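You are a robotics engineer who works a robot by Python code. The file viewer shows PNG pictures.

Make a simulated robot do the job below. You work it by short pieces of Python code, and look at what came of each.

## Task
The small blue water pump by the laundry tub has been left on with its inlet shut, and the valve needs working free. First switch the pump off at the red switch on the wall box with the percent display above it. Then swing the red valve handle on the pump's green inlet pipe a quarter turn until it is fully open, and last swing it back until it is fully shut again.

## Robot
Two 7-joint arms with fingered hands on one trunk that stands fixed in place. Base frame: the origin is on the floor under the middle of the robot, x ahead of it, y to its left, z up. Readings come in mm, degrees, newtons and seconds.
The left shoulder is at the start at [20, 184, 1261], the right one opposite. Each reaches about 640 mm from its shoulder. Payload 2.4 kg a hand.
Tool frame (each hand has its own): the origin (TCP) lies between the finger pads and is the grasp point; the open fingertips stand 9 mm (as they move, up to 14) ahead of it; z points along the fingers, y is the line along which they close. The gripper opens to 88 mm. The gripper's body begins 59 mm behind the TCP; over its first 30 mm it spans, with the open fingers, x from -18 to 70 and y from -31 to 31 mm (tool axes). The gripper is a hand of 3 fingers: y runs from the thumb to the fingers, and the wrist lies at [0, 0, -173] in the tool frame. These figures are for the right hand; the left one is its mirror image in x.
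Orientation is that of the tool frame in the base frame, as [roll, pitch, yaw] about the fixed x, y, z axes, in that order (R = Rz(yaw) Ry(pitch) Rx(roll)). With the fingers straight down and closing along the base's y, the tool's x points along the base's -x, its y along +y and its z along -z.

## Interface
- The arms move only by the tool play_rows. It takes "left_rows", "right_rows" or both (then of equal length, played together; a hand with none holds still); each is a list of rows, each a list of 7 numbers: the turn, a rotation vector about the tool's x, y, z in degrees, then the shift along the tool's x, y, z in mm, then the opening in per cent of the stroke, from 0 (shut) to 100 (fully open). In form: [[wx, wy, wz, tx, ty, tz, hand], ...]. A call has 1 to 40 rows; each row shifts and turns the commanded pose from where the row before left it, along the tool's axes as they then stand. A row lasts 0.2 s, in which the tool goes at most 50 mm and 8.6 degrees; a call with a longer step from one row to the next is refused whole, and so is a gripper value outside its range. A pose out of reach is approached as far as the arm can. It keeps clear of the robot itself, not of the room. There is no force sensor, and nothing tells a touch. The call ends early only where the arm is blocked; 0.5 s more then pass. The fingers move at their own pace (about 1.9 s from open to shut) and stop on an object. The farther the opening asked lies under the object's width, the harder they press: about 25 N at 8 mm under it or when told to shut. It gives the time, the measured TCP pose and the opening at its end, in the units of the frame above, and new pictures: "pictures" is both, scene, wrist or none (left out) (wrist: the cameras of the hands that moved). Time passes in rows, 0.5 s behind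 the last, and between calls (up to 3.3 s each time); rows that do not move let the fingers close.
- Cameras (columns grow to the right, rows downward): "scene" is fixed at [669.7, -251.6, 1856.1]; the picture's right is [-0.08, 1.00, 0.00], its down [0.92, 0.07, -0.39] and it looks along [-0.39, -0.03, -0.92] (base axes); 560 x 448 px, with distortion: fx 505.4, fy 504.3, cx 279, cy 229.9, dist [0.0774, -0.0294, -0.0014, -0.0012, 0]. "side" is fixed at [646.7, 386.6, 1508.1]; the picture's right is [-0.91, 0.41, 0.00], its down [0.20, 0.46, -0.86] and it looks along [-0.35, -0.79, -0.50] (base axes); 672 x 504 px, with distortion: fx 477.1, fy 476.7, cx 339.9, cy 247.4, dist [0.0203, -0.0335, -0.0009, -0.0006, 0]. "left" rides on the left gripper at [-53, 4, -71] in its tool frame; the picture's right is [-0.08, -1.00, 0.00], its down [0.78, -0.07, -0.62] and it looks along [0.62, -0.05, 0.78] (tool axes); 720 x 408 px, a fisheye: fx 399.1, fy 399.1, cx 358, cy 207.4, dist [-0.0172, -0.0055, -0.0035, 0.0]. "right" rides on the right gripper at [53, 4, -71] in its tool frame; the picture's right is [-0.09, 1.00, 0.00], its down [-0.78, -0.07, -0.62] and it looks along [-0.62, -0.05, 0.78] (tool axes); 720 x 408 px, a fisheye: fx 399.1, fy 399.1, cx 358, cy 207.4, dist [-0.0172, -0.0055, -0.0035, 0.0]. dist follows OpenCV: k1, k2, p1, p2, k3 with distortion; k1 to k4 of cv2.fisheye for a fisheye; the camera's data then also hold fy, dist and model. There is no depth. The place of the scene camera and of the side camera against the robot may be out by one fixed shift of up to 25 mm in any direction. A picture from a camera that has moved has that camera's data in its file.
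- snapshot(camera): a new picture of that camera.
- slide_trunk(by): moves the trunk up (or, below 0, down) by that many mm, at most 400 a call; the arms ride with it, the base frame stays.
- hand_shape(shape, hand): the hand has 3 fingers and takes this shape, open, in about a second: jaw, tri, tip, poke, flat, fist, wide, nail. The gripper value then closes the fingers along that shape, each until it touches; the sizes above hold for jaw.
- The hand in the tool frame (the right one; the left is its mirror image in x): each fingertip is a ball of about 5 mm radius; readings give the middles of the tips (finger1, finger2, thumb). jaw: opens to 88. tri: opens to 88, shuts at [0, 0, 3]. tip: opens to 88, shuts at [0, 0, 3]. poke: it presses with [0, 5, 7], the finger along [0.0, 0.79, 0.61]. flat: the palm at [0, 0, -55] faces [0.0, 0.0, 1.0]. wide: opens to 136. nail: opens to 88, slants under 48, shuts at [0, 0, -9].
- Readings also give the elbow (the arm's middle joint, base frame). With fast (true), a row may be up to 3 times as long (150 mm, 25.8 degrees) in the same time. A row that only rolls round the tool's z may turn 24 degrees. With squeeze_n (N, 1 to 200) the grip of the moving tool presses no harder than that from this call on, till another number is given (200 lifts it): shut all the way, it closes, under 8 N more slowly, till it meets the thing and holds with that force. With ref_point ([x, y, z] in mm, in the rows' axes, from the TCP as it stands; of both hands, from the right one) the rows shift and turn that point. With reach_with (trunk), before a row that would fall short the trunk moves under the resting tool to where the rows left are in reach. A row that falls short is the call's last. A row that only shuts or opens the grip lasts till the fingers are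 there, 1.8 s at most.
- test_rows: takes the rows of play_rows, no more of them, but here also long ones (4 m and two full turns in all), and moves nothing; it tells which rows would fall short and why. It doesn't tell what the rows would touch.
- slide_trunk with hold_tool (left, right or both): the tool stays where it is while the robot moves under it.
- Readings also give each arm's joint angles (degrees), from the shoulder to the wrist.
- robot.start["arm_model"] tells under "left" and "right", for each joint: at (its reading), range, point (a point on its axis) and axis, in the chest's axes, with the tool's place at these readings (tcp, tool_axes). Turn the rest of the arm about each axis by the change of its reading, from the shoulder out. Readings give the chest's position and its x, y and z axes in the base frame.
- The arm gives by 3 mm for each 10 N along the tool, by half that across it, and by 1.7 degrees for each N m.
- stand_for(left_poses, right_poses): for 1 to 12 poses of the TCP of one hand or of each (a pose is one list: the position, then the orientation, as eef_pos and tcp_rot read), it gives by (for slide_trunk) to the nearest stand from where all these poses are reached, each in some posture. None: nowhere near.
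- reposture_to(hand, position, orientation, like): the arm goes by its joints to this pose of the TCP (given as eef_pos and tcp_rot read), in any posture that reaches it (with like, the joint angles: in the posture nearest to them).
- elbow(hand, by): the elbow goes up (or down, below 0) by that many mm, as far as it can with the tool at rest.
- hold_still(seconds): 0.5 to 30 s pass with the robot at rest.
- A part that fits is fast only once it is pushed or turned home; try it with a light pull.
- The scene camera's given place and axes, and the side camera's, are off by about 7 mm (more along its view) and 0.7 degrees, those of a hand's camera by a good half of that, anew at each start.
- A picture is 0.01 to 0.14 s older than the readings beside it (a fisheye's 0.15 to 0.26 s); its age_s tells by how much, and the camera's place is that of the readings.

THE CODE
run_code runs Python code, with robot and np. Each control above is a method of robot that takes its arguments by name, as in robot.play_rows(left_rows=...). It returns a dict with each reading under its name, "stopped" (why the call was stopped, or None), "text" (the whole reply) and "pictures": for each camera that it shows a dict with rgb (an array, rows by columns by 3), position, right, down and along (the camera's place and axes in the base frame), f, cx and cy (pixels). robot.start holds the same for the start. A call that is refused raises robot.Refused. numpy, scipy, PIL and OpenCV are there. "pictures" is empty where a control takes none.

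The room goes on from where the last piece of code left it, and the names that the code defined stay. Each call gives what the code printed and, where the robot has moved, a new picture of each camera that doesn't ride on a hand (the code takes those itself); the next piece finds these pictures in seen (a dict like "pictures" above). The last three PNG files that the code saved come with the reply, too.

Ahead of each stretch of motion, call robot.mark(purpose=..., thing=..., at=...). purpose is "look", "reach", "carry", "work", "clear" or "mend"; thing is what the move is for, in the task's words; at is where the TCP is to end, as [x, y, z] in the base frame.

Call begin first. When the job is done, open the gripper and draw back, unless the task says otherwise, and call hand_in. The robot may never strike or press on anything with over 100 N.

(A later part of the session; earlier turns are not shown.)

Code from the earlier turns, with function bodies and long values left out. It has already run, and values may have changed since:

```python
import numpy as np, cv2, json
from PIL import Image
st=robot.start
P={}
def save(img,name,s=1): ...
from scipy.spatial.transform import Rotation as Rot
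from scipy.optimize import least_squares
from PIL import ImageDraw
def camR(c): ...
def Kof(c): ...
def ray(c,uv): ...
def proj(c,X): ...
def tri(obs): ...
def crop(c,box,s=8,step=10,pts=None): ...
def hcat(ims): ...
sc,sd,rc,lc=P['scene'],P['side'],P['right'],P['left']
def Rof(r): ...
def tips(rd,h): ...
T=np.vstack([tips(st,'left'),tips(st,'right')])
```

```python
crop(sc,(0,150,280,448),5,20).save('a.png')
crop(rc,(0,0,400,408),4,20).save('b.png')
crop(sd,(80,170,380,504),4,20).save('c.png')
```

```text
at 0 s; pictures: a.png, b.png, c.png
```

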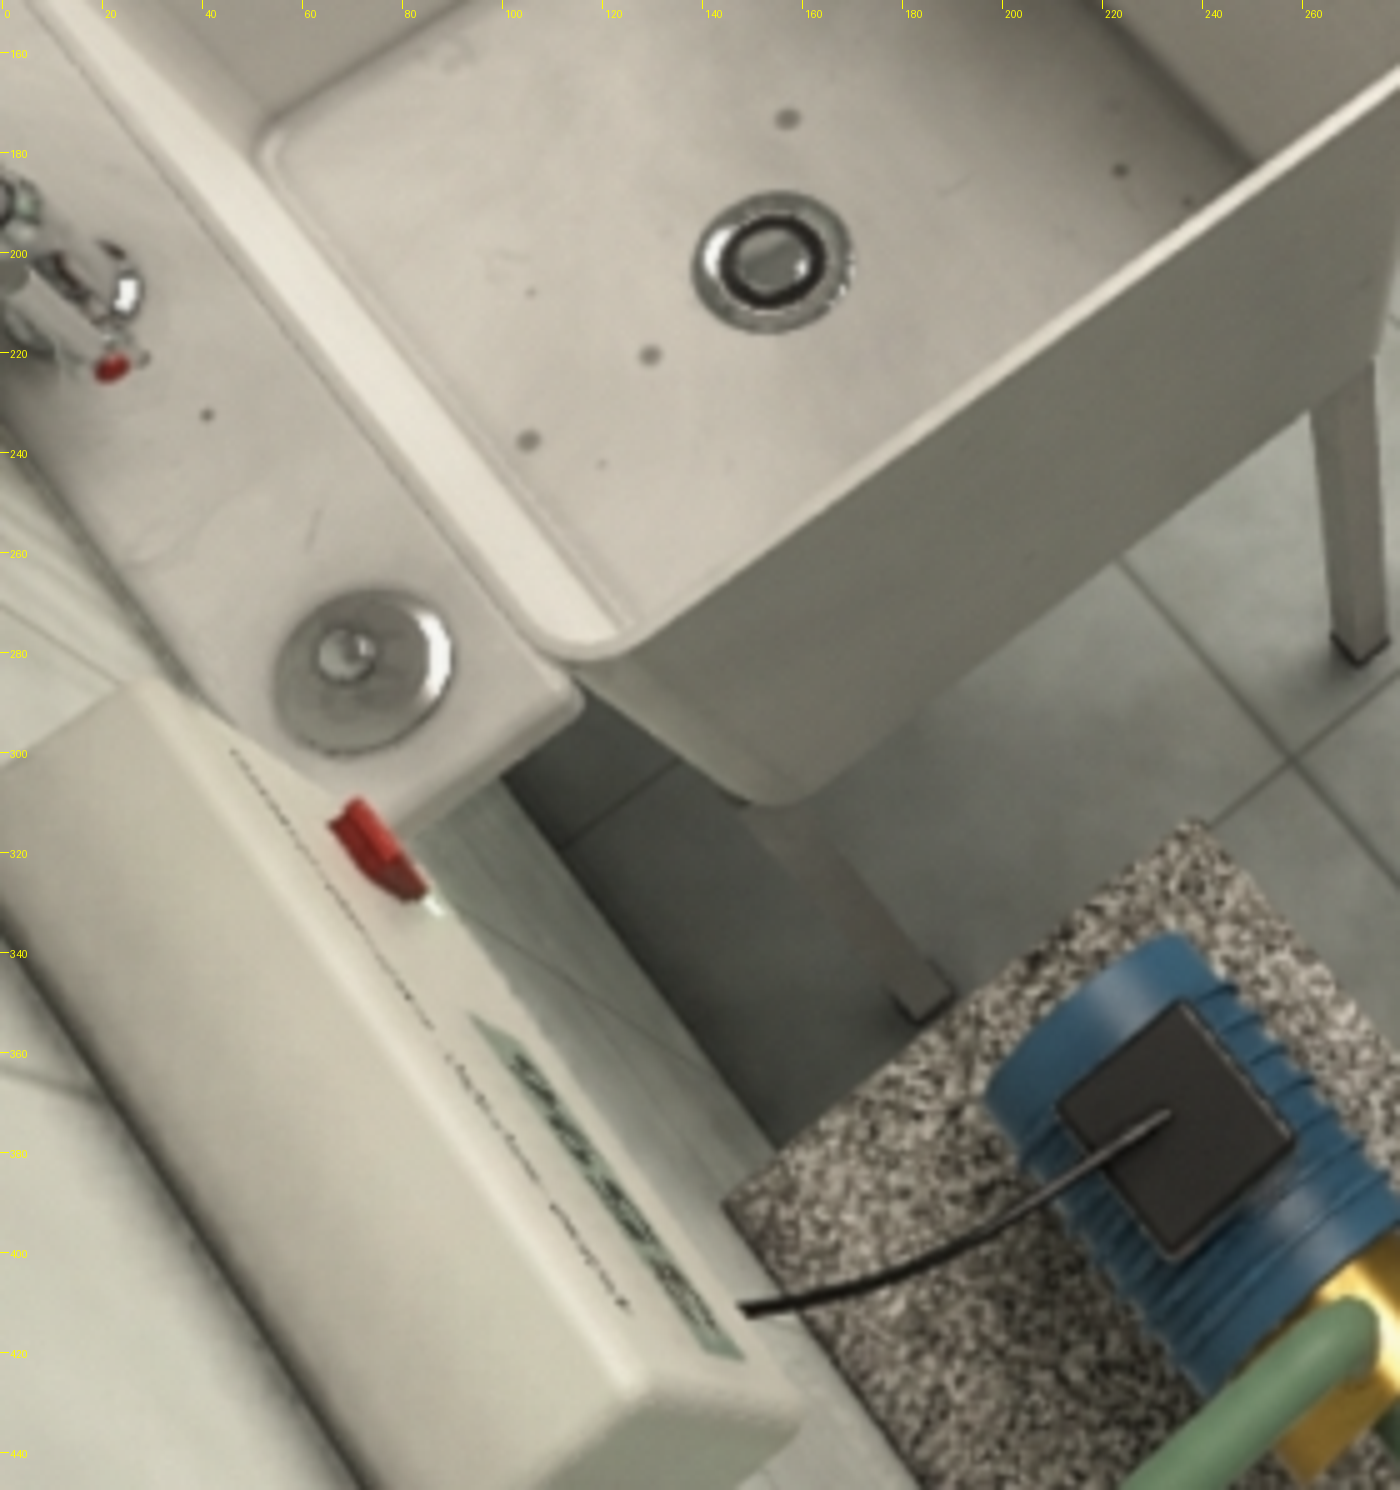

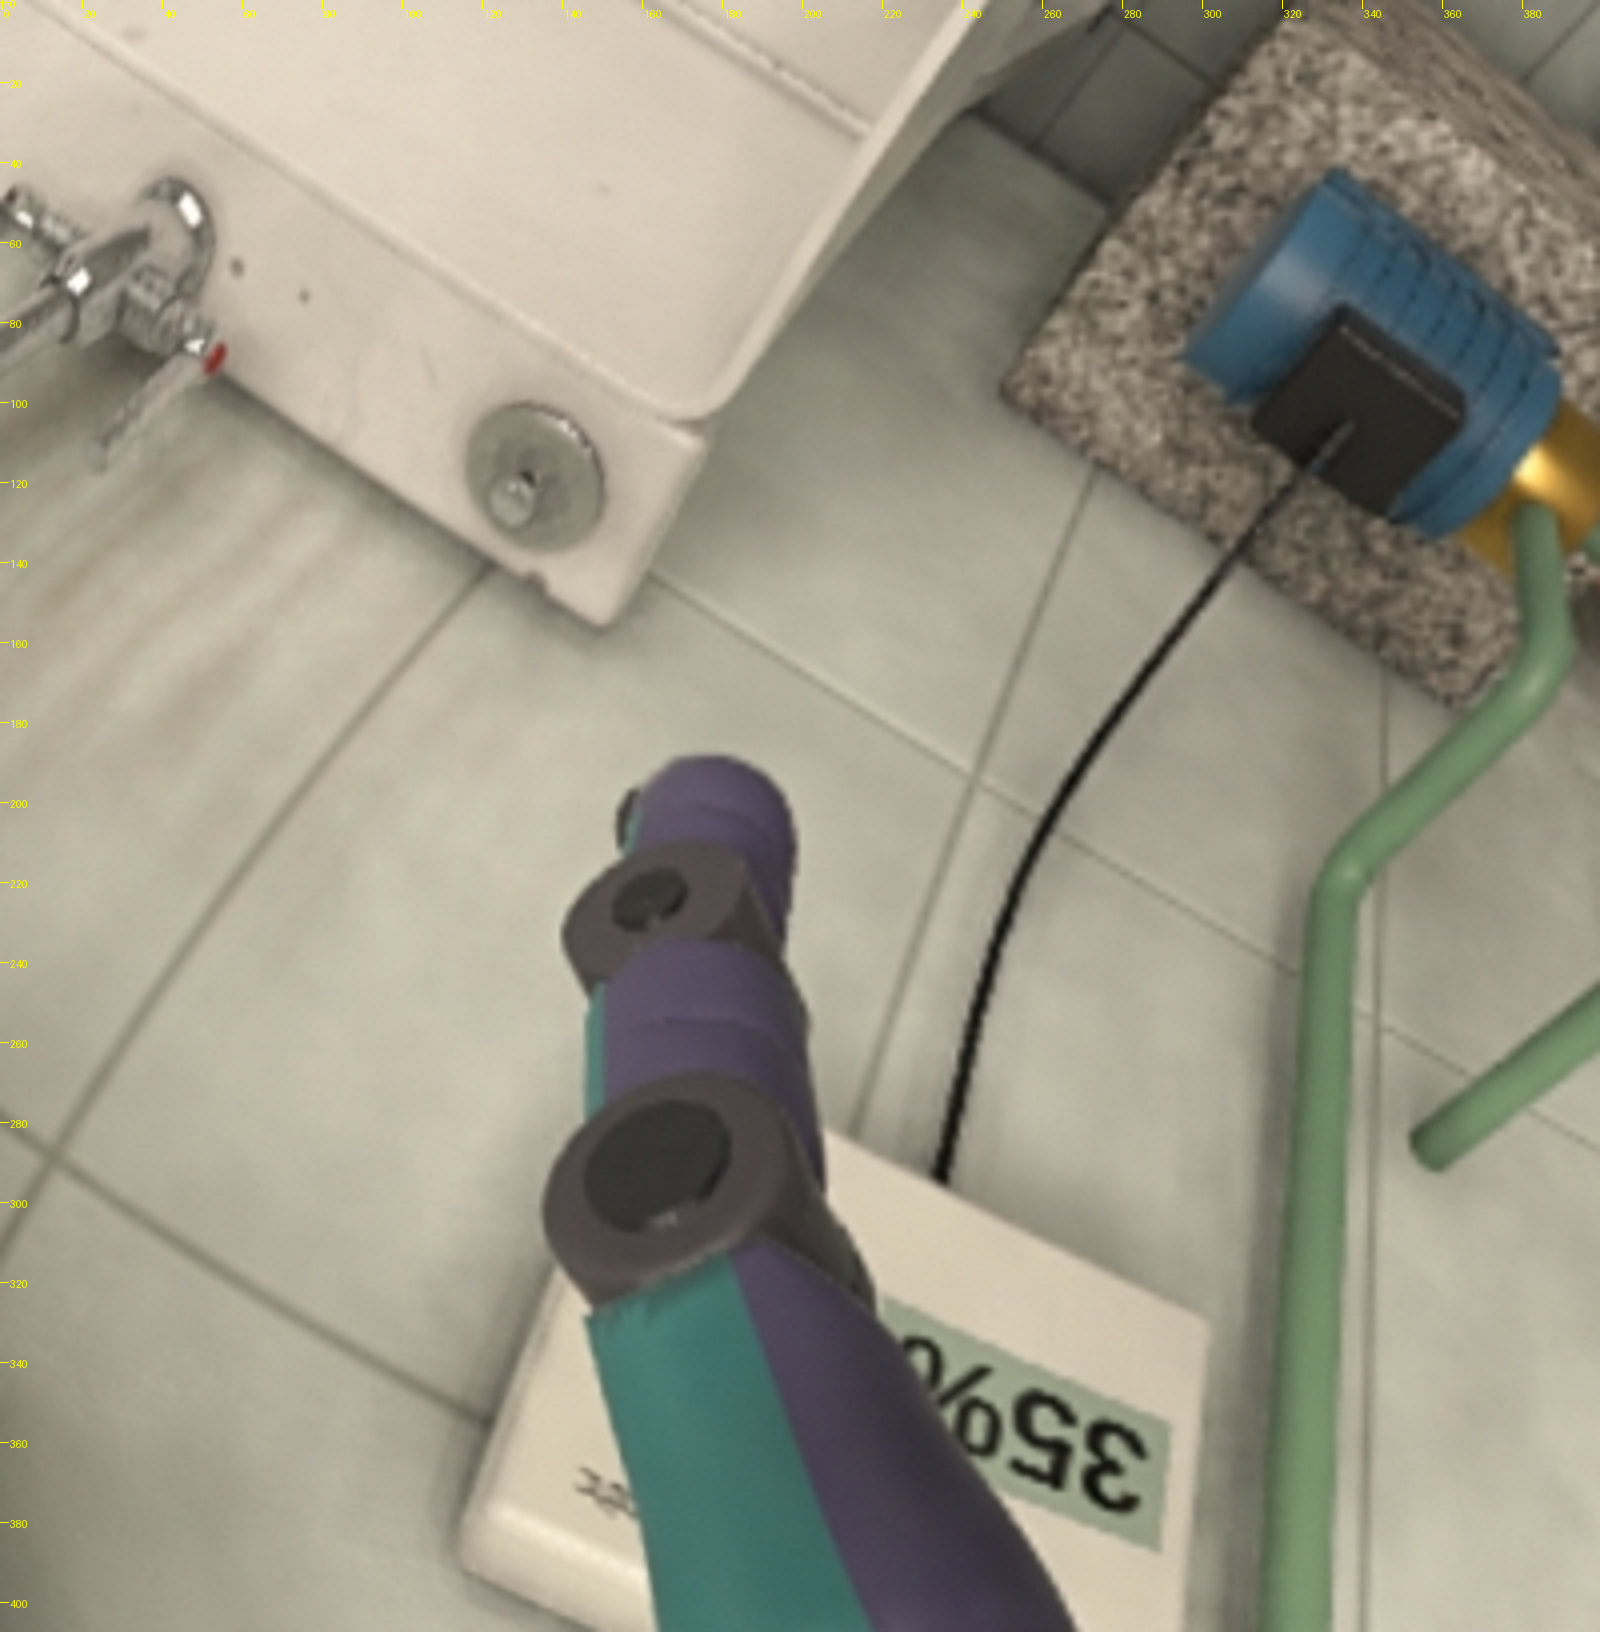

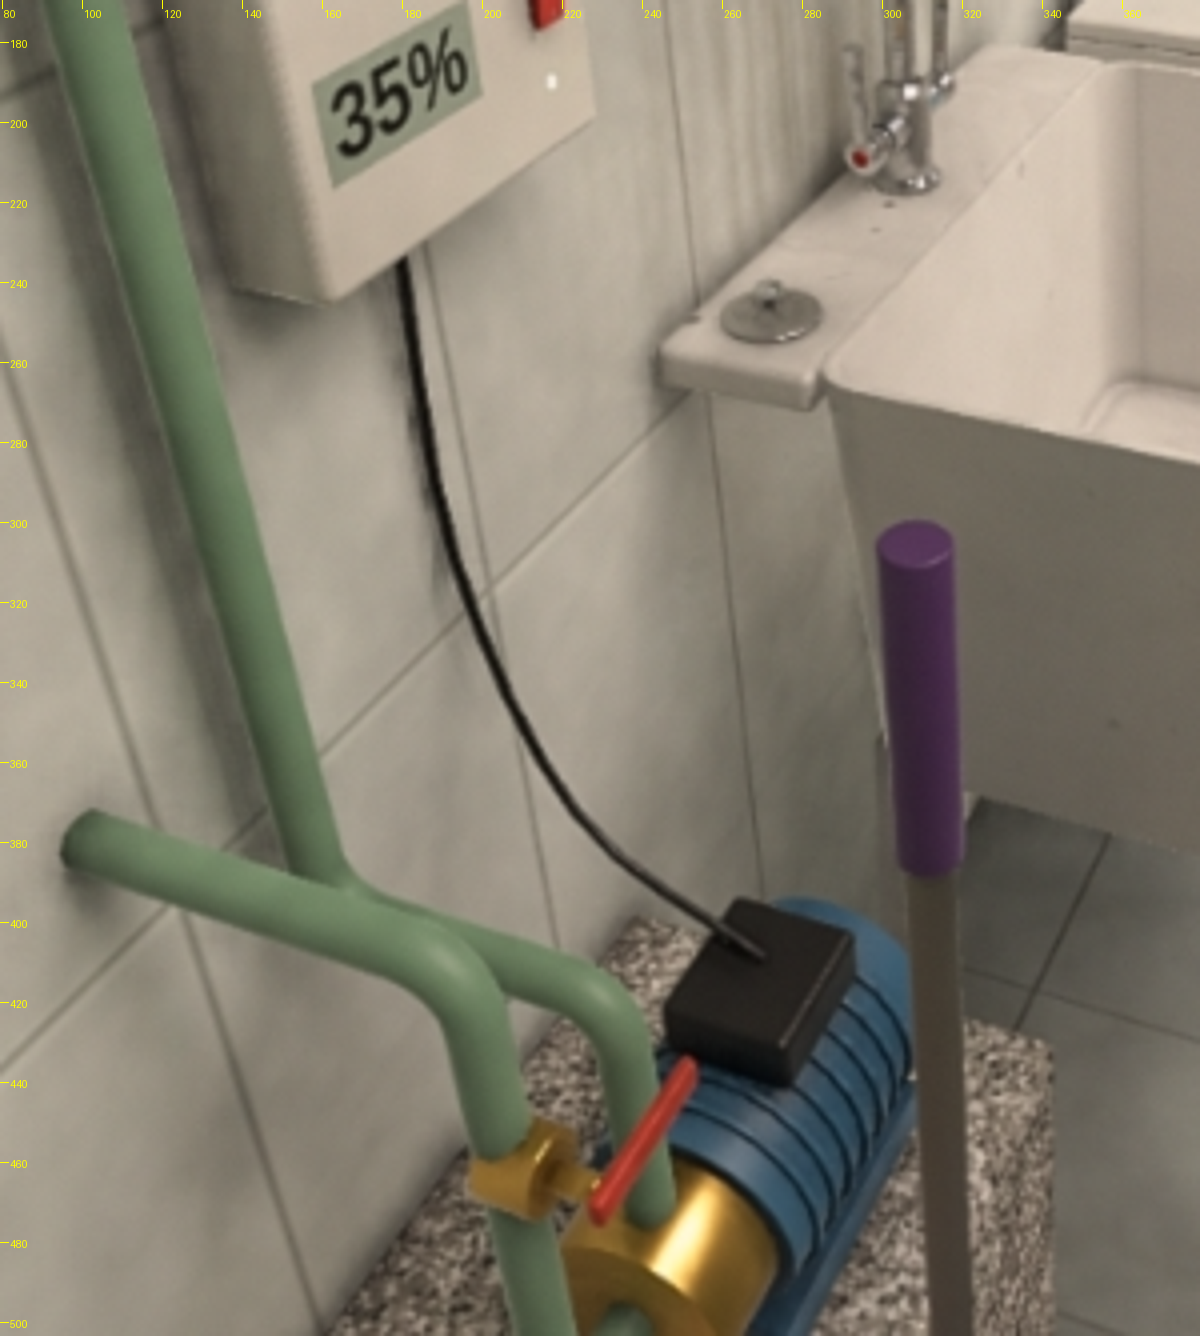

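```python
crop(sc,(230,150,560,448),4,20).save('a.png')
crop(lc,(260,0,720,300),3,20).save('b.png')
crop(rc,(300,0,640,300),4,20).save('c.png')
```

```text
at 0 s; pictures: a.png, b.png, c.png
```

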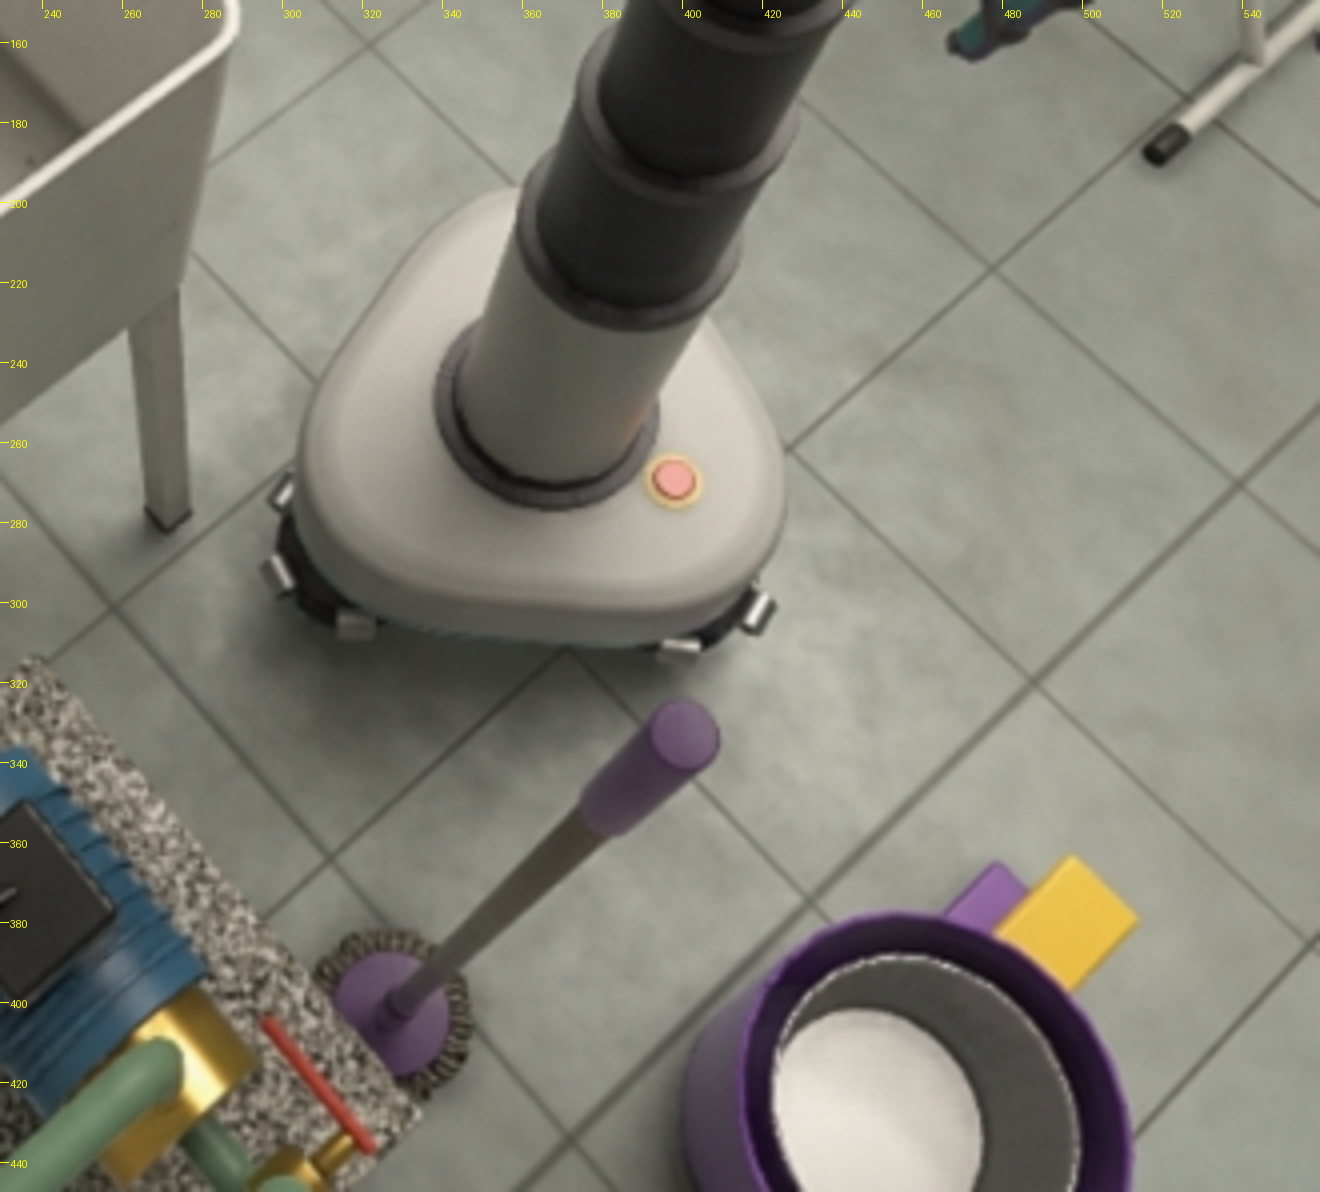

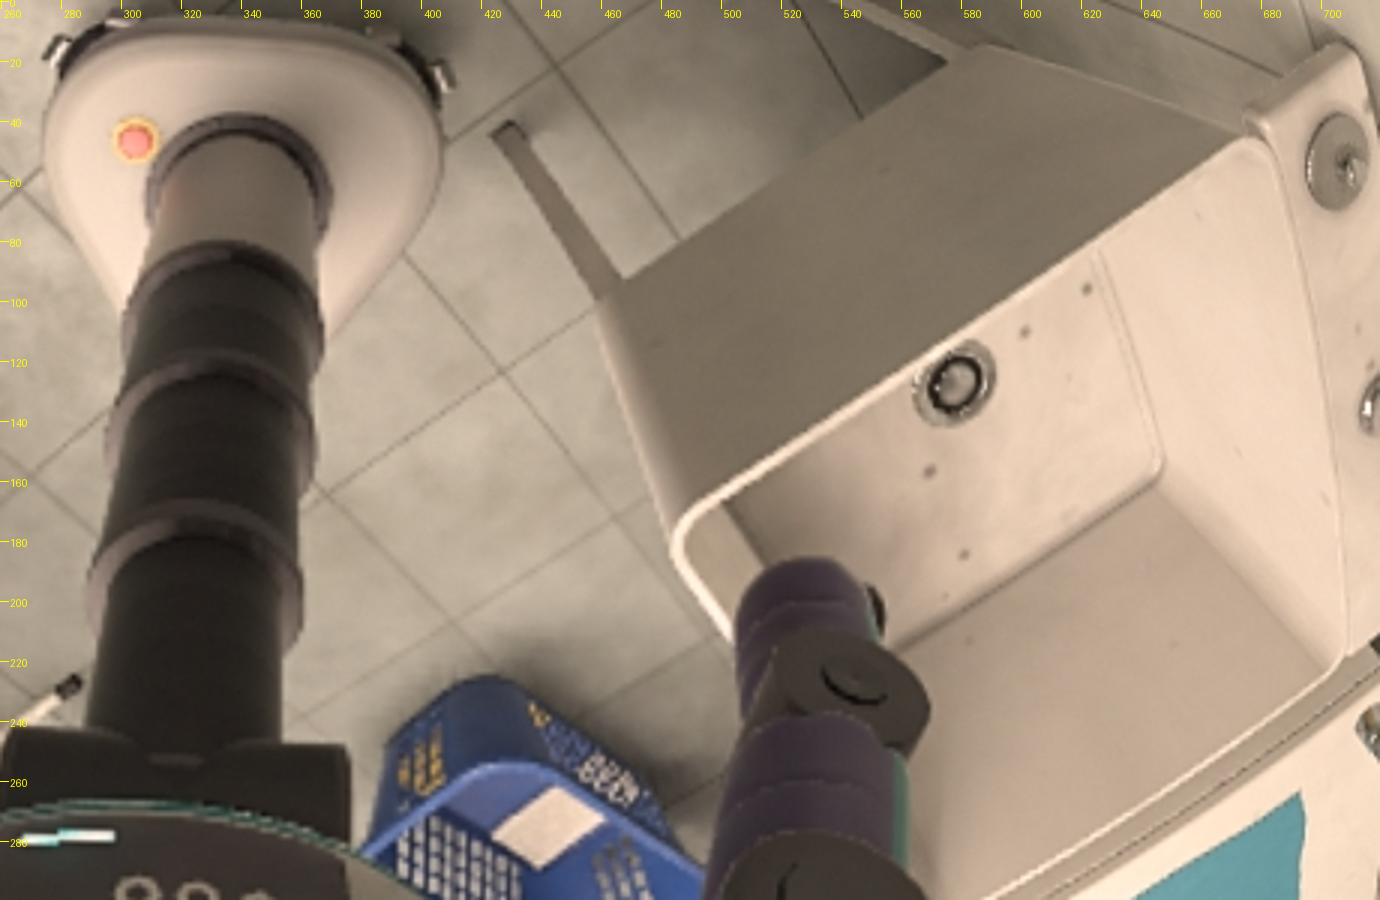

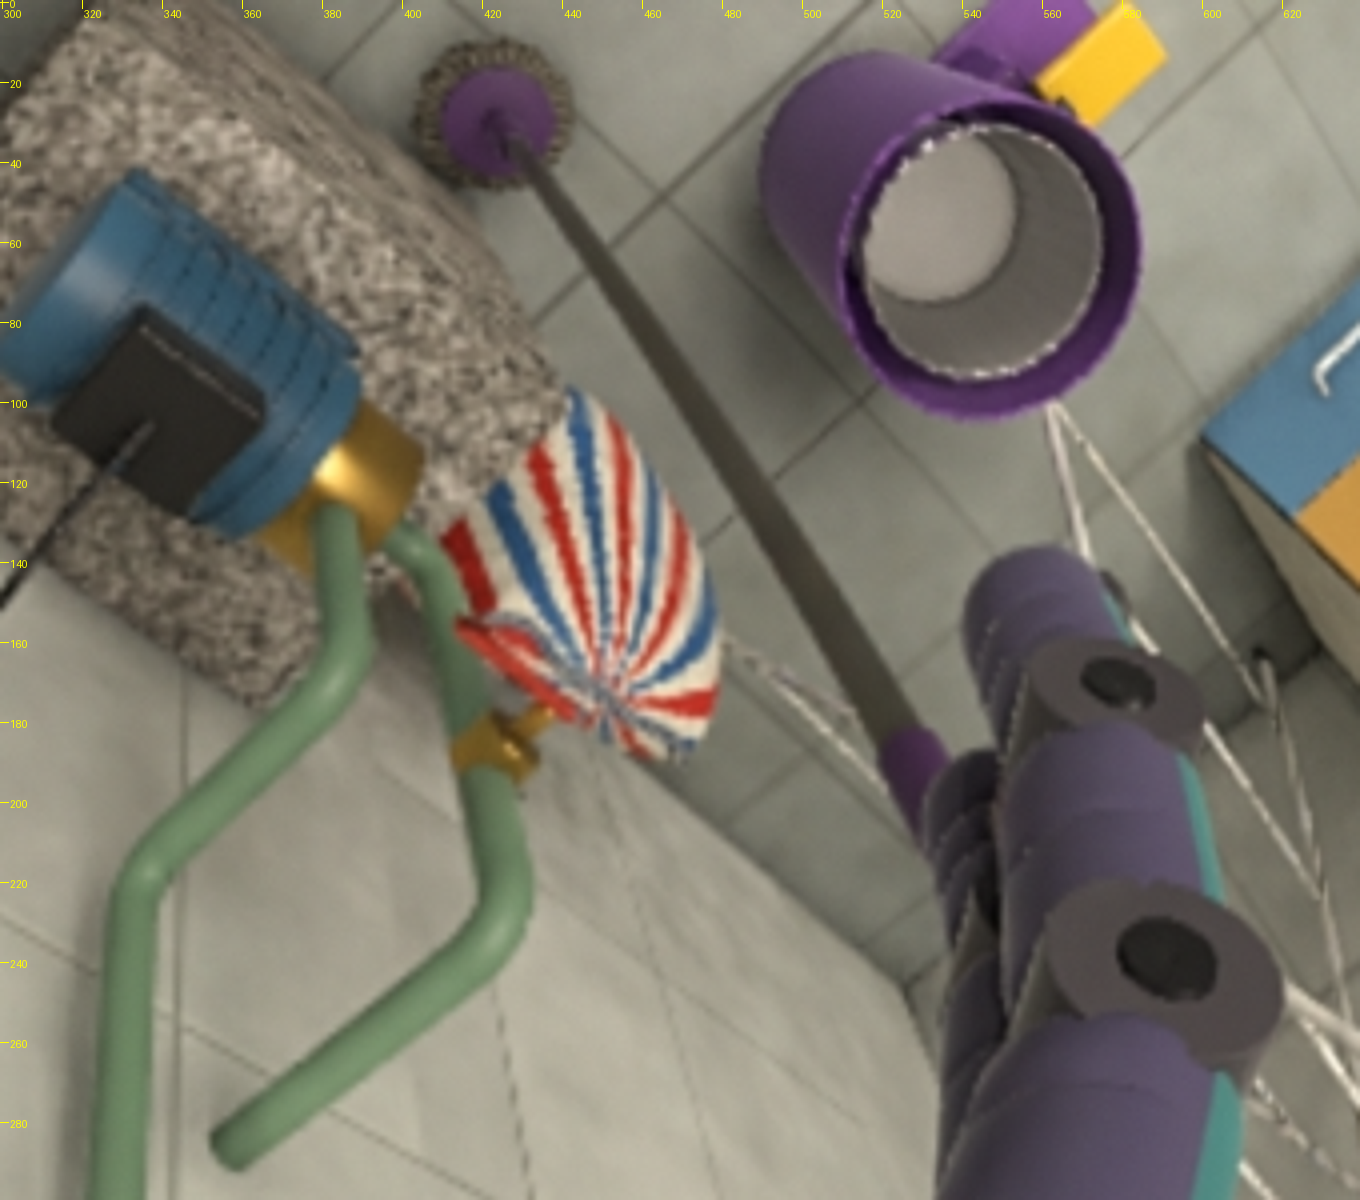

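```python
cams={'sc':sc,'sd':sd,'rc':rc,'lc':lc}
camgrp={'sc':'sc','sd':'sd','rc':'R','lc':'L'}
OBS={
'tapdot':{'sc':(21.7,223.3),'rc':(53.2,89),'sd':(294.5,209)},
'deckspot':{'sc':(40.9,232.3),'rc':(75.5,73.5),'sd':(298.5,226.8)},
'knob':{'sc':(68.3,280.5),'rc':(127.3,125.8),'sd':(271.8,242),'lc':(710.8,55.8)},
'drain':{'sc':(153.9,201.9),'lc':(577.8,126.8)},
's1':{'sc':(129.5,220.5),'lc':(601.2,109.8)},
's2':{'sc':(105.1,237.7),'lc':(621.8,95.8)},
's3':{'sc':(157.1,173.1),'lc':(569.5,156.5)},
'cable':{'sc':(233.1,371.9),'rc':(337.2,106.2),'sd':(270.2,408.2)},
'bb1':{'sc':(236.1,349.5),'rc':(335,79.2),'sd':(292,402.8)},
'bb2':{'sc':(258.7,376.9),'rc':(365,103.2),'sd':(276.2,431)},
'dTR':{'sc':(93.5,351.9),'sd':(196.4,168.6)},
'dBL':{'sc':(148.5,421.7),'rc':(292.2,355),'sd':(162.8,216.8)},
'dTL':{'sc':(141.1,420.1),'rc':(289.8,387.8),'sd':(157.4,190.4)},
'dBR':{'rc':(220,323.3),'sd':(200.4,193.1)},
'w1':{'rc':(243.2,195.2),'sd':(201.5,317.8)},
'w2':{'rc':(13.2,289.2),'sd':(239.6,117.8)},
'plinth':{'sc':(143.9,390.1),'rc':(249.8,96.8),'sd':(238.8,398.8)},
'moptop':{'sc':(400.8,333.3),'sd':(308.5,305.5)},
'mophead':{'sc':(327.3,402.8),'rc':(423.8,29)},
'estop':{'sc':(398,269.3),'lc':(304.5,46.8)},
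'F1':{'sc':(258.1,301.7),'lc':(444.8,21.8)},
'F2':{'sc':(372,434.3),'rc':(465.5,49.3)},
'yellow':{'sc':(514.3,379),'rc':(591.5,13.8)},
'led':{'sc':(86,331),'sd':(217.3,190)},
'htip':{'sc':(296,404.5),'sd':(252,436),'rc':(414.5,155.5)},
'hroot':{'sc':(322,436.5),'sd':(229,472.5)},
}
KNOWN=[('sd',T[0],(487.2,143.5)),('sd',T[1],(500.2,141)),('sd',T[2],(434.3,116.8)),('sd',T[3],(427.5,98.3)),('sd',T[4],(419,99.7)),('sd',T[5],(392,86.3)),
('sc',T[4],(304.5,93.3)),('sc',T[3],(305.5,83)),('sc',T[5],(228,83.5)),('sc',T[2],(472,160))]
def adj(c,p):
    R=camR(c); R2=Rot.from_rotvec(np.radians(p[:3])).as_matrix()@R
    d=dict(c); d['right'],d['down'],d['along']=R2; d['position']=np.array(c['position'])+R.T@p[3:6]
    return d
def BA(verbose=True):
    G=['sc','sd','R','L']; names=list(OBS)
    X0=np.array([tri([(cams[k],uv) for k,uv in OBS[n].items()])[0] for n in names])
    def unpack(x):
        cp={g:x[6*i:6*i+6] for i,g in enumerate(G)}
        return cp,{k:adj(cams[k],cp[camgrp[k]]) for k in cams},x[24:].reshape(-1,3)
    def res(x):
        cp,C,X=unpack(x);r=[]
        for n,Xi in zip(names,X):
            for k,uv in OBS[n].items(): r+=list((proj(C[k],Xi)-uv)/0.7)
            if n[0]=='F': r.append(Xi[2]/1.)
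        for k,Xi,uv in KNOWN: r+=list((proj(C[k],Xi)-uv)/0.8)
        for g in G:
            s=(0.6,14) if g in('sc','sd') else (0.35,2.5)
            r+=list(cp[g][:3]/s[0])+list(cp[g][3:]/s[1])
        return np.array(r)
    s=least_squares(res,np.r_[np.zeros(24),X0.ravel()],loss='soft_l1',x_scale='jac')
    cp,C,X=unpack(s.x)
    if verbose:
        for g in G: print(g,cp[g].round(2))
        for n,Xi in zip(names,X): print(n,Xi.round(1),{k:(proj(C[k],Xi)-uv).round(1).tolist() for k,uv in OBS[n].items()})
        for k,Xi,uv in KNOWN: print(k,(proj(C[k],Xi)-uv).round(1))
    return cp,C,dict(zip(names,X))
cp,C,X=BA()
print(C['sc']['position']-sc['position'],C['sd']['position']-sd['position'])
```

```text
sc [ -0.58  -0.62  -0.04  -9.5  -18.94  15.4 ]
sd [-0.09  0.   -0.28  4.07  6.17  9.02]
R [-0.36 -0.1  -0.48 -0.28 -0.78 -3.93]
L [-0.36 -0.44 -0.51  1.13  0.67  0.45]
tapdot [ 257.1 -797.5  907. ] {'sc': [0.1, 0.1], 'rc': [-0.2, 0.1], 'sd': [0.2, 0.1]}
deckspot [ 254.  -781.3  857. ] {'sc': [0.2, 0.2], 'rc': [-0.3, -0.0], 'sd': [-0.0, -0.0]}
knob [ 361.6 -690.5  879.8] {'sc': [0.1, 0.4], 'rc': [0.2, -0.3], 'sd': [-0.6, -0.4], 'lc': [-0.1, 0.5]}
drain [  12.2 -655.3  545.2] {'sc': [0.0, 0.0], 'lc': [0.0, 0.0]}
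s1 [  77.8 -711.3  549.9] {'sc': [0.0, 0.0], 'lc': [0.0, 0.0]}
s2 [ 133.6 -767.8  549.3] {'sc': [-0.0, -0.3], 'lc': [-0.0, -0.3]}
s3 [ -80.8 -660.7  549.6] {'sc': [-0.0, -0.2], 'lc': [0.0, -0.2]}
cable [ 481.8 -369.   640.5] {'sc': [0.1, 0.3], 'rc': [0.1, -0.5], 'sd': [-0.3, -0.3]}
bb1 [ 428.  -368.7  631.1] {'sc': [0.1, -0.1], 'rc': [-0.4, 0.9], 'sd': [0.7, 0.4]}
bb2 [ 486.2 -311.1  630. ] {'sc': [-0.5, -0.3], 'rc': [0.4, 0.1], 'sd': [-0.1, 0.1]}
dTR [ 541.  -505.1 1175. ] {'sc': [0.0, -0.1], 'sd': [-0.2, 0.1]}
dBL [ 618.4 -430.8 1123.6] {'sc': [0.2, 0.2], 'rc': [-0.3, 0.1], 'sd': [0.3, 0.0]}
dTL [ 618.7 -428.9 1174.3] {'sc': [-0.1, -0.2], 'rc': [0.1, 0.1], 'sd': [-0.1, 0.1]}
dBR [ 540.6 -507.7 1124.4] {'rc': [0.1, -0.1], 'sd': [-0.1, -0.2]}
w1 [ 579.1 -558.8  794. ] {'rc': [0.2, -0.4], 'sd': [-0.4, -0.3]}
w2 [ 399.4 -733.3 1199.1] {'rc': [-0.0, 0.0], 'sd': [0.0, 0.0]}
plinth [ 515.  -616.1  436. ] {'sc': [0.3, 0.0], 'rc': [-0.5, 0.3], 'sd': [0.2, 0.2]}
moptop [ 475.   -91.7 1118.4] {'sc': [-0.0, 0.1], 'sd': [0.1, -0.0]}
mophead [473.9 -92.3  17.8] {'sc': [-0.2, 0.0], 'rc': [0.2, -0.0]}
estop [ 51.8 112.  236.9] {'sc': [0.1, 0.1], 'lc': [0.1, 0.1]}
F1 [ 131.6 -360.1   -0. ] {'sc': [0.2, -0.3], 'lc': [0.2, -0.3]}
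F2 [559.9  62.7  -0. ] {'sc': [-0.0, -0.0], 'rc': [0.0, 0.0]}
yellow [366.4 488.3 156.5] {'sc': [-0.2, 0.1], 'rc': [0.3, -0.1]}
led [ 502.  -546.3 1108.4] {'sc': [0.0, -0.0], 'sd': [-0.0, 0.0]}
htip [ 551.2 -224.3  748.4] {'sc': [-0.2, 0.1], 'sd': [0.1, -0.0], 'rc': [0.1, 0.0]}
hroot [ 607.  -168.6  747.2] {'sc': [-0.0, 0.1], 'sd': [0.1, -0.0]}
sd [ 0.1 -0. ]
sd [-0.7 -0.2]
sd [0.2 0.2]
sd [0.3 0.3]
sd [0.1 0. ]
sd [ 0.4 -0.1]
sc [-0.1  0.1]
sc [-0.6  0.4]
sc [ 0.  -1.2]
sc [ 0.3 -0.1]
[-22.6788253  -11.2751662   -6.68903382] [-5.61836823 -2.6288296  -9.87720073]
at 0 s; pictures: none, as the robot has not moved
```

```python
ang=np.radians(44.4)
U=np.array([np.cos(ang),np.sin(ang),0]);W=np.array([np.sin(ang),-np.cos(ang),0]);Z=np.array([0,0,1.])
def wc(p): p=np.array(p,float); return np.array([p@U,p@W,p[2]]).round(1)
def fw(u,w,z): return u*U+w*W+z*Z
def onplane(c,uv,n,d):
    o,r=ray(c,uv); return o+r*(d-o@n)/(r@n)
for n in X: print(n,wc(X[n]))
S,D,Rc,Lc=C['sc'],C['sd'],C['rc'],C['lc']
def t(name,*obs):
    p,e=tri(obs);print(name,p,wc(p),e);return p
t('tub near corner',(S,(287.5,153)),(D,(477,302)),(Lc,(485,181)))
for uv in [(287.5,153),(282,166),(280,140),(200,224),(125,278),(200,58),(155,18)]:
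    p=onplane(S,uv,Z,862);print('rim',uv,p.round(),wc(p))
t('valve body',(D,(207,462)),(Rc,(420.5,187)))
t('stem at handle',(D,(230,467.5)),(S,(317.5,432.5)),(Rc,(438,175.5)))
t('stem base',(D,(217.5,463)),(S,(309.5,440.5)),(Rc,(428,183)))
t('inlet elbow',(D,(194,412)),(Rc,(423,232)))
t('inlet wall',(D,(99,379)),(Rc,(356,287)))
t('outlet elbow',(D,(229,421)),(Rc,(386,163)),(S,(268,416)))
t('outlet foot',(D,(242,473)),(Rc,(383.5,128)))
t('outlet wall elbow',(D,(160,388)),(Rc,(335,218)))
t('sw top far',(S,(71,309)),(D,(220,157.5)))
t('sw top near',(S,(79,320)),(D,(213.5,161)))
t('sw bot near',(S,(85,327.5)),(D,(214.5,177)))
t('sw top near base',(S,(73,325.5)),(D,(210,161)))
t('faucet spout',(D,(369.5,157)),(S,(58,102)))
for uv in [(143.9,390.1),(238,314),(335,427)]:
    p=onplane(S,uv,Z,436);print('plinth',p.round(),wc(p))
for uv in [(143,153),(217,118),(228.5,199),(163,245)]:
    p=onplane(D,uv,W,740);print('box',p.round(),wc(p))
for uv in [(225,29),(270,37),(330,38),(370,22)]:
    for w in (500,600,700):
        p=onplane(D,uv,W,w);print('heater',uv,p.round(),wc(p))
```

```text
tapdot [-374.3  749.7  907. ]
deckspot [-365.2  735.9  857. ]
knob [-224.8  746.3  879.8]
drain [-449.8  476.8  545.2]
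s1 [-442.1  562.7  549.9]
s2 [-441.8  642.1  549.3]
s3 [-520.   415.6  549.6]
cable [ 86.1 600.7 640.5]
bb1 [ 47.8 562.8 631.1]
bb2 [129.7 562.4 630. ]
dTR [  33.2  739.4 1175. ]
dBL [ 140.5  740.5 1123.6]
dTL [ 142.   739.3 1174.3]
dBR [  31.1  741.  1124.4]
w1 [ 22.8 804.4 794. ]
w2 [-227.8  803.4 1199.1]
plinth [-63.1 800.5 436. ]
moptop [ 275.3  397.9 1118.4]
mophead [274.  397.5  17.8]
estop [115.4 -43.8 236.9]
F1 [-157.9  349.4   -0. ]
F2 [443.9 347.   -0. ]
yellow [603.5 -92.5 156.5]
led [ -23.6  741.6 1108.4]
htip [236.9 545.9 748.4]
hroot [315.7 545.2 747.2]
tub near corner [  10.  -278.7  853.2] [-187.9  206.1  853.2] [2.7, 1.3, 3.7]
rim (287.5, 153) [  19. -279.  862.] [-181.8  212.4  862. ]
rim (282, 166) [  54. -289.  862.] [-163.8  244.3  862. ]
rim (280, 140) [ -15. -299.  862.] [-219.6  202.8  862. ]
rim (200, 224) [ 211. -454.  862.] [-166.8  472.   862. ]
rim (125, 278) [ 342. -588.  862.] [-166.8  659.8  862. ]
rim (200, 58) [-238. -513.  862.] [-528.5  200.   862. ]
rim (155, 18) [-355. -643.  862.] [-703.6  210.7  862. ]
valve body [ 636.7 -212.2  736. ] [306.4 597.1 736. ] [1.6, 1.6]
stem at handle [ 601.8 -177.6  747.2] [305.7 547.9 747.2] [1.5, 1.6, 0.2]
stem base [ 618.8 -195.4  746.8] [305.4 572.6 746.8] [2.6, 3.5, 2.1]
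inlet elbow [ 642.4 -221.5  862. ] [304.  607.7 862. ] [3.0, 3.0]
inlet wall [ 782.3 -358.9  865.9] [307.8 803.8 865.9] [0.9, 0.9]
outlet elbow [ 576.9 -281.3  736.1] [215.4 604.6 736.1] [6.5, 5.3, 1.8]
outlet foot [ 573.7 -276.4  581.9] [216.5 598.9 581.9] [1.8, 1.8]
outlet wall elbow [ 688.4 -397.2  760.7] [213.9 765.4 760.7] [7.3, 7.3]
sw top far [ 487.4 -547.1 1175.5] [ -34.6  731.9 1175.5] [0.1, 0.1]
sw top near [ 502.2 -533.3 1175.2] [ -14.3  732.4 1175.2] [0.9, 0.9]
sw bot near [ 504.5 -536.3 1141.1] [ -14.8  736.2 1141.1] [0.8, 0.8]
sw top near base [ 508.7 -539.8 1173.8] [ -14.2  741.6 1173.8] [0.1, 0.1]
faucet spout [  68.  -710.6 1061.2] [-448.6  555.3 1061.2] [1.9, 1.9]
plinth [ 515. -617.  436.] [-63.7 801.1 436. ]
plinth [ 294. -391.  436.] [-63.6 485.2 436. ]
plinth [ 571. -109.  436.] [331.3 477.3 436. ]
box [ 628. -421. 1244.] [ 154.5  740.  1244.4]
box [ 480. -566. 1248.] [ -53.3  740.  1248.4]
box [ 478. -567. 1075.] [ -55.2  740.  1075.2]
box [ 629. -420. 1075.] [ 155.3  740.  1074.6]
heater (225, 29) [ 522. -188. 1442.] [ 241.6  500.  1442.1]
heater (225, 29) [ 486. -364. 1425.] [  92.6  600.  1424.9]
heater (225, 29) [ 450. -539. 1408.] [ -56.3  700.  1407.6]
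heater (270, 37) [ 452. -257. 1424.] [ 143.3  500.  1423.6]
heater (270, 37) [ 394. -454. 1401.] [ -35.8  600.  1400.7]
heater (270, 37) [ 336. -650. 1378.] [-214.9  700.  1377.8]
heater (330, 38) [ 310. -396. 1401.] [ -55.4  500.  1401. ]
heater (330, 38) [ 209. -635. 1371.] [-295.5  600.  1371.2]
heater (330, 38) [ 107. -875. 1341.] [-535.6  700.  1341.3]
heater (370, 22) [ 163. -540. 1408.] [-261.5  500.  1407.7]
heater (370, 22) [  16. -824. 1380.] [-564.8  600.  1379.9]
heater (370, 22) [ -130. -1108.  1352.] [-868.1  700.  1352.1]
at 0 s; pictures: none, as the robot has not moved
```

```python
AM=st['arm_model']['right']
def fk(q,chest=np.array([0.6,-0.9,1260.5]),AM=AM):
    R=np.eye(3);p=np.zeros(3);pts=[]
    for i in range(7):
        a=np.array(AM['axis'][i]);a=a/np.linalg.norm(a);o=np.array(AM['point'][i])
        pts.append(R@o+p+chest)
        Ri=Rot.from_rotvec(a*np.radians(q[i]-AM['at'][i])).as_matrix()
        p=p+R@(o-Ri@o);R=R@Ri
    return R@np.array(AM['tcp'])+p+chest,R@np.array(AM['tool_axes']).T,np.array(pts)
lo,hi=np.array(AM['range']).T
def ik(p,R,q0,cz=1260.5,wq=0.002):
    ch=np.array([0.6,-0.9,cz]);q0=np.clip(q0,lo+.01,hi-.01)
    def f(q):
        a,b,_=fk(q,ch);return np.r_[a-p,np.degrees(Rot.from_matrix(b@R.T).as_rotvec())*3,(q-q0)*wq]
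    s=least_squares(f,q0,bounds=(lo,hi));return s.x,np.linalg.norm(s.fun[:6]),fk(s.x,ch)[2]
def frame(z,x):
    z=np.array(z,float);z/=np.linalg.norm(z);x=np.array(x,float);x=x-z*(x@z);x/=np.linalg.norm(x);return np.array([x,np.cross(z,x),z]).T
def eul(R): return Rot.from_matrix(R).as_euler('xyz',degrees=True).round(2).tolist()
print(fk(AM['at'])[0],fk(np.zeros(7))[0],fk(np.zeros(7))[1].round(2))
# heater edge
def plane(c,a,b):
    o,r1=ray(c,a);_,r2=ray(c,b);n=np.cross(r1,r2);n/=np.linalg.norm(n);return n,n@o
n1,d1=plane(S,(0,120),(70,80));n2,d2=plane(D,(260,37),(320,39))
for w in (600,700,800):
    print('heater edge',wc(np.linalg.solve(np.array([n1,n2,W]),[d1,d2,w])))
print('heater front',wc(onplane(S,(89,40),U,-220)),wc(onplane(S,(89,40),U,-280)))
print('shoulder ext',onplane(S,(328,28),Z,1261).round(),onplane(S,(355,45),Z,1261).round())
rng=np.random.default_rng(0)
Rs=frame(W,-U);ps=fw(-24.4,723,1168)
Rv=frame([1,-.05,-.2],-U);pv=fw(250,546,748)
Rv2=frame([1,-.05,-.25],Z);pv2=fw(305.7,546,803)
for nm,p,R,cz in [('sw',ps,Rs,1260.5),('v0',pv,Rv,930),('v90',pv2,Rv2,930)]:
    print(nm)
    out=[]
    for k in range(25):
        q,e,pts=ik(p,R,rng.uniform(lo,hi),cz)
        if e<0.5: out.append((q.round(),pts[3].round()))
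    for q,e in sorted(out,key=lambda a:a[0][2]): print(q,e)
```

```text
[ 214.  -305.5 1327.2] [  20.46079931 -185.27126885  627.70222336] [[-0.  1.  0.]
 [ 1.  0. -0.]
 [-0.  0. -1.]]
heater edge [-167.4  600.  1384.2]
heater edge [-167.8  700.  1383. ]
heater edge [-168.2  800.  1381.7]
heater front [-220.   513.2 1368.8] [-280.   497.8 1310.9]
shoulder ext [  46. -225. 1261.] [  76. -184. 1261.]
sw
[  73.    3.  -94.   61.   30.   19. -103.] [ 248. -224. 1192.]
[  83.    4.  -76.   61. -144.  -25.   51.] [ 255. -227. 1226.]
[  95.   10.  -54.   61. -146.  -33.   27.] [ 253. -246. 1265.]
[ 104.   18.  -34.   61.   28.   40. -172.] [ 242. -275. 1291.]
[ 104.   18.  -34.   61.   28.   40. -172.] [ 242. -275. 1291.]
[108.  28. -16.  61.  20.  44. 172.] [ 225. -305. 1302.]
[ 110.   34.   -6.   61. -164.  -46.  -16.] [ 215. -321. 1303.]
[ 110.   34.   -6.   61. -164.  -46.  -16.] [ 215. -321. 1303.]
[ 110.   34.   -6.   61. -164.  -46.  -16.] [ 215. -321. 1303.]
[ 96.  57.  51.  61.  -5.  49. 127.] [ 168. -375. 1260.]
[ 76.  61.  88.  61. -14.  47. 112.] [ 155. -382. 1227.]
[ 73.  61.  93.  60. -15.  47. 109.] [ 153. -382. 1222.]
[ 71.  61.  98.  60. 164. -46. -72.] [ 153. -382. 1218.]
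[ 71.  61.  98.  60. 164. -46. -72.] [ 153. -382. 1218.]
[ 54.  57. 128.  60. 157. -43. -86.] [ 149. -375. 1188.]
[ 47.  53. 145.  60. -27.  40.  85.] [ 149. -367. 1170.]
[ 46.  52. 147.  60. -27.  40.  84.] [ 150. -366. 1168.]
[ 46.  52. 147.  60. -27.  40.  84.] [ 150. -366. 1168.]
[ 46.  52. 147.  60. 153. -40. -96.] [ 149. -366. 1168.]
v0
[  92.  -23.  -45.   74.   11.   46. -128.] [ 248. -109.  921.]
[  92.  -23.  -45.   74.   11.   46. -128.] [ 248. -109.  921.]
[ 102.   -6.  -14.   74.    3.   49. -156.] [ 259. -167.  956.]
[ 97.  25.  35.  74. -10.  46. 157.] [ 244. -274.  934.]
[ 81.  36.  67.  74. -15.  42. 131.] [ 224. -307.  889.]
[ 75.  38.  78.  74. -16.  41. 123.] [ 217. -311.  871.]
[ 74.  38.  79.  73. 164. -41. -58.] [ 216. -311.  871.]
[ 75.  38.  79.  73. 164. -41. -58.] [ 216. -311.  871.]
[ 75.  38.  79.  73. 164. -41. -58.] [ 216. -311.  871.]
[ 71.  38.  85.  74. -16.  40. 118.] [ 212. -313.  861.]
[ 63.  38. 100.  74. -17.  38. 107.] [ 204. -312.  840.]
[ 62.  38. 101.  73. 163. -38. -74.] [ 203. -311.  838.]
[ 60.  37. 105.  74. -17.  37. 103.] [ 201. -310.  832.]
[ 56.  36. 112.  73. 163. -36. -83.] [ 197. -307.  821.]
[ 40.  25. 146.  74. -13.  31.  63.] [ 179. -273.  772.]
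[ 39.  25. 147.  74. -13.  31.  62.] [ 179. -271.  771.]
v90
[  56.  -23. -139.   62.  -10.   31. -126.] [ 220. -107.  821.]
[108.   1.   6.  62.  10.  31.  76.] [ 256. -185.  979.]
[107.   6.  16.  62.  11.  32.  64.] [ 256. -205.  975.]
[106.   7.  18.  62.  11.  32.  63.] [ 256. -207.  974.]
[102.  16.  37.  62.  10.  34.  43.] [ 254. -237.  957.]
[97. 21. 49. 62.  9. 35. 31.] [ 251. -251.  942.]
[93. 24. 59. 62.  8. 36. 22.] [ 249. -261.  928.]
[85. 27. 76. 62.  6. 37.  8.] [ 244. -269.  904.]
[79. 27. 90. 62.  4. 37. -2.] [ 240. -272.  885.]
[75. 27. 97. 62.  3. 38. -8.] [ 238. -271.  875.]
[ 73.  27. 102.  62.   2.  38. -12.] [ 237. -270.  868.]
at 0 s; pictures: none, as the robot has not moved
```

```python
def boxd(p,lo_,hi_):
    q=np.array([p@U,p@W,p[2]]);d=np.maximum(np.maximum(lo_-q,q-hi_),0);return np.linalg.norm(d)
def segd(p,a,b):
    a=np.array(a,float);b=np.array(b,float);t=np.clip((p-a)@(b-a)/((b-a)@(b-a)),0,1);return np.linalg.norm(p-a-t*(b-a))
OB={'heater':lambda p:boxd(p,np.array([-900,490,1370]),np.array([-165,805,1900])),
'box':lambda p:boxd(p,np.array([-56,740,1074]),np.array([156,805,1248])),
'tub':lambda p:boxd(p,np.array([-720,230,500]),np.array([-195,805,830]))-30,
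'mop':lambda p:segd(p,[474,-92,0],[475,-91.7,1118])-15,
'pump':lambda p:boxd(p,np.array([0,535,436]),np.array([245,665,640])),
'inlet':lambda p:min(segd(p,fw(305.7,600,510),fw(305.7,600,865)),segd(p,fw(305.7,600,865),fw(305.7,804,865)))-13,
'outlet':lambda p:min(segd(p,fw(215,600,560),fw(215,600,755)),segd(p,fw(215,600,755),fw(215,770,755)),segd(p,fw(215,770,755),fw(215,770,2000)))-13,
'faucet':lambda p:boxd(p,np.array([-470,540,860]),np.array([-370,780,1200]))}
def spheres(p,R,pts=None):
    s=[(p+R@np.array(a,float),r) for a,r in [((0,0,-75),36),((0,0,-110),40),((0,0,-145),42),((0,0,-173),48),((55,4,-72),22),((-45,0,-110),28)]]
    if pts is not None:
        for t in np.linspace(0,1,5):
            s.append((pts[3]*(1-t)+pts[5]*t,50));s.append((pts[1]*(1-t)+pts[3]*t,58))
    return s
def clear(p,R,pts=None,fing=True):
    s=spheres(p,R,pts)
    if fing: s+=[(p+R@np.array(a,float),12) for a in [(0,45,0),(0,-45,0)]]
    return {k:round(min(f(c)-r for c,r in s)) for k,f in OB.items()}
q0=np.array(AM['at'])
for xdir in [Z,Z-U]:
  for like in [(96,57,51,61,-5,49,37),(110,34,-6,61,16,46,74),(70,61,95,60,-15,47,20)]:
    Rs=frame(W,xdir);pp=fw(-24.4,660,1168)
    q,e,pts=ik(pp,Rs,np.array(like,float));print('q',q.round(),round(e,2),pts[3].round())
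    for s in np.linspace(0,1,7):
        p,R,pts=fk(q0+(q-q0)*s);print('  ',wc(p),R[:,2].round(2),pts[3].round(),{k:v for k,v in clear(p,R,pts).items() if v<130})
```

```text
q [102.  69.  51.  89.  -8.  67.  30.] 0.0 [ 128. -400. 1267.]
   [ -60.8  368.  1327.2] [ 0.  0. -1.] [ 106. -113. 1474.] {'heater': 110}
   [  52.1  394.4 1246.2] [ 0.12  0.49 -0.86] [ 152. -171. 1462.] {'heater': 101}
   [ 148.8  395.8 1217.4] [ 0.3   0.85 -0.44] [ 186. -228. 1430.] {'mop': 125}
   [ 200.2  431.7 1232.6] [0.59 0.8  0.08] [ 201. -281. 1387.] {'heater': 128, 'mop': 78}
   [ 184.3  515.4 1244.4] [0.85 0.34 0.39] [ 197. -328. 1340.] {'heater': 85, 'mop': 127}
   [ 100.4  607.2 1219.6] [ 0.9  -0.27  0.33] [ 171. -369. 1298.] {'heater': 74, 'box': 107}
   [ -24.4  660.  1168. ] [ 0.7  -0.71  0.  ] [ 128. -400. 1267.] {'heater': 96, 'box': 68}
q [123.  32. -10.  89.  14.  64.  76.] 0.0 [ 202. -316. 1348.]
   [ -60.8  368.  1327.2] [ 0.  0. -1.] [ 106. -113. 1474.] {'heater': 110}
   [  34.   414.3 1290.4] [ 0.3   0.33 -0.89] [ 135. -149. 1469.] {'heater': 91}
   [ 110.1  454.6 1282.6] [ 0.58  0.57 -0.58] [ 162. -184. 1455.] {'heater': 89}
   [ 145.3  508.4 1290.3] [ 0.82  0.54 -0.18] [ 183. -220. 1435.] {'heater': 102}
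   [ 128.4  576.2 1285.9] [0.97 0.22 0.13] [ 197. -254. 1409.] {'heater': 115}
   [  64.3  636.7 1246.2] [ 0.94 -0.28  0.2 ] [ 204. -286. 1379.] {'heater': 114, 'box': 79}
   [ -24.4  660.  1168. ] [ 0.7  -0.71 -0.  ] [ 202. -316. 1348.] {'heater': 95, 'box': 68}
q [ 69.  72.  95.  89. -14.  64.  17.] 0.0 [ 113. -405. 1228.]
   [ -60.8  368.  1327.2] [ 0.  0. -1.] [ 106. -113. 1474.] {'heater': 110}
   [  72.6  372.  1208.1] [-0.04  0.54 -0.84] [ 172. -171. 1447.] {}
   [ 183.2  329.2 1164.9] [ 0.07  0.94 -0.32] [ 217. -226. 1394.] {'mop': 86}
   [ 247.4  351.  1189.8] [0.44 0.87 0.24] [ 231. -278. 1331.] {'mop': 38}
   [ 233.9  459.2 1207.9] [0.82 0.34 0.46] [ 214. -327. 1274.] {'heater': 111, 'mop': 46}
   [ 131.3  584.3 1187.7] [ 0.91 -0.3   0.29] [ 172. -371. 1236.] {'heater': 114, 'box': 128}
   [ -24.4  660.  1168. ] [ 0.7  -0.71  0.  ] [ 113. -405. 1228.] {'heater': 129, 'box': 68}
q [96. 70. 60. 89. -9. 66. 72.] 0.0 [ 123. -403. 1258.]
   [ -60.8  368.  1327.2] [ 0.  0. -1.] [ 106. -113. 1474.] {'heater': 110}
   [  56.6  390.2 1237.8] [ 0.09  0.5  -0.86] [ 156. -172. 1459.] {'heater': 107}
   [ 157.   382.8 1204.9] [ 0.25  0.87 -0.42] [ 193. -229. 1423.] {'mop': 116}
   [ 211.7  415.3 1221.2] [0.55 0.83 0.11] [ 208. -282. 1376.] {'heater': 127, 'mop': 61}
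   [ 196.6  503.1 1234.9] [0.84 0.35 0.41] [ 201. -330. 1326.] {'heater': 87, 'mop': 106}
   [ 108.7  601.7 1212.3] [ 0.91 -0.28  0.32] [ 172. -371. 1284.] {'heater': 80, 'box': 103}
   [ -24.4  660.  1168. ] [ 0.7  -0.71 -0.  ] [ 123. -403. 1258.] {'heater': 104, 'box': 68}
q [124.  47.   6.  89.   6.  67. 103.] 0.0 [ 171. -359. 1330.]
   [ -60.8  368.  1327.2] [ 0.  0. -1.] [ 106. -113. 1474.] {'heater': 110}
   [  35.9  409.5 1281.4] [ 0.26  0.39 -0.88] [ 136. -159. 1470.] {'heater': 87}
   [ 115.3  441.9 1270.9] [ 0.52  0.67 -0.53] [ 162. -204. 1454.] {'heater': 88}
   [ 152.5  492.3 1282.4] [ 0.76  0.64 -0.08] [ 180. -248. 1430.] {'heater': 105}
   [ 134.2  563.6 1283.2] [0.93 0.27 0.25] [ 188. -289. 1399.] {'heater': 105}
   [  66.5  630.6 1245.7] [ 0.92 -0.27  0.28] [ 185. -327. 1364.] {'heater': 86, 'box': 74}
   [ -24.4  660.  1168. ] [ 0.7  -0.71 -0.  ] [ 171. -359. 1330.] {'heater': 68, 'box': 68}
q [ 63.  72. 103.  89. -15.  64.  59.] 0.0 [ 111. -404. 1221.]
   [ -60.8  368.  1327.2] [ 0.  0. -1.] [ 106. -113. 1474.] {'heater': 110}
   [  76.   367.3 1201.5] [-0.07  0.55 -0.83] [ 176. -170. 1444.] {}
   [ 188.1  315.6 1157.3] [ 0.03  0.95 -0.3 ] [ 221. -225. 1387.] {'mop': 100}
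   [ 254.1  335.7 1185.4] [0.41 0.87 0.27] [ 235. -276. 1321.] {'mop': 56}
   [ 240.8  449.6 1204. ] [0.82 0.33 0.47] [ 216. -325. 1262.] {'heater': 119, 'mop': 49}
   [ 134.9  581.  1183. ] [ 0.91 -0.31  0.28] [ 171. -369. 1226.] {'heater': 124, 'box': 124}
   [ -24.4  660.  1168. ] [ 0.7  -0.71 -0.  ] [ 111. -404. 1221.] {'box': 68}
at 0 s; pictures: none, as the robot has not moved
```

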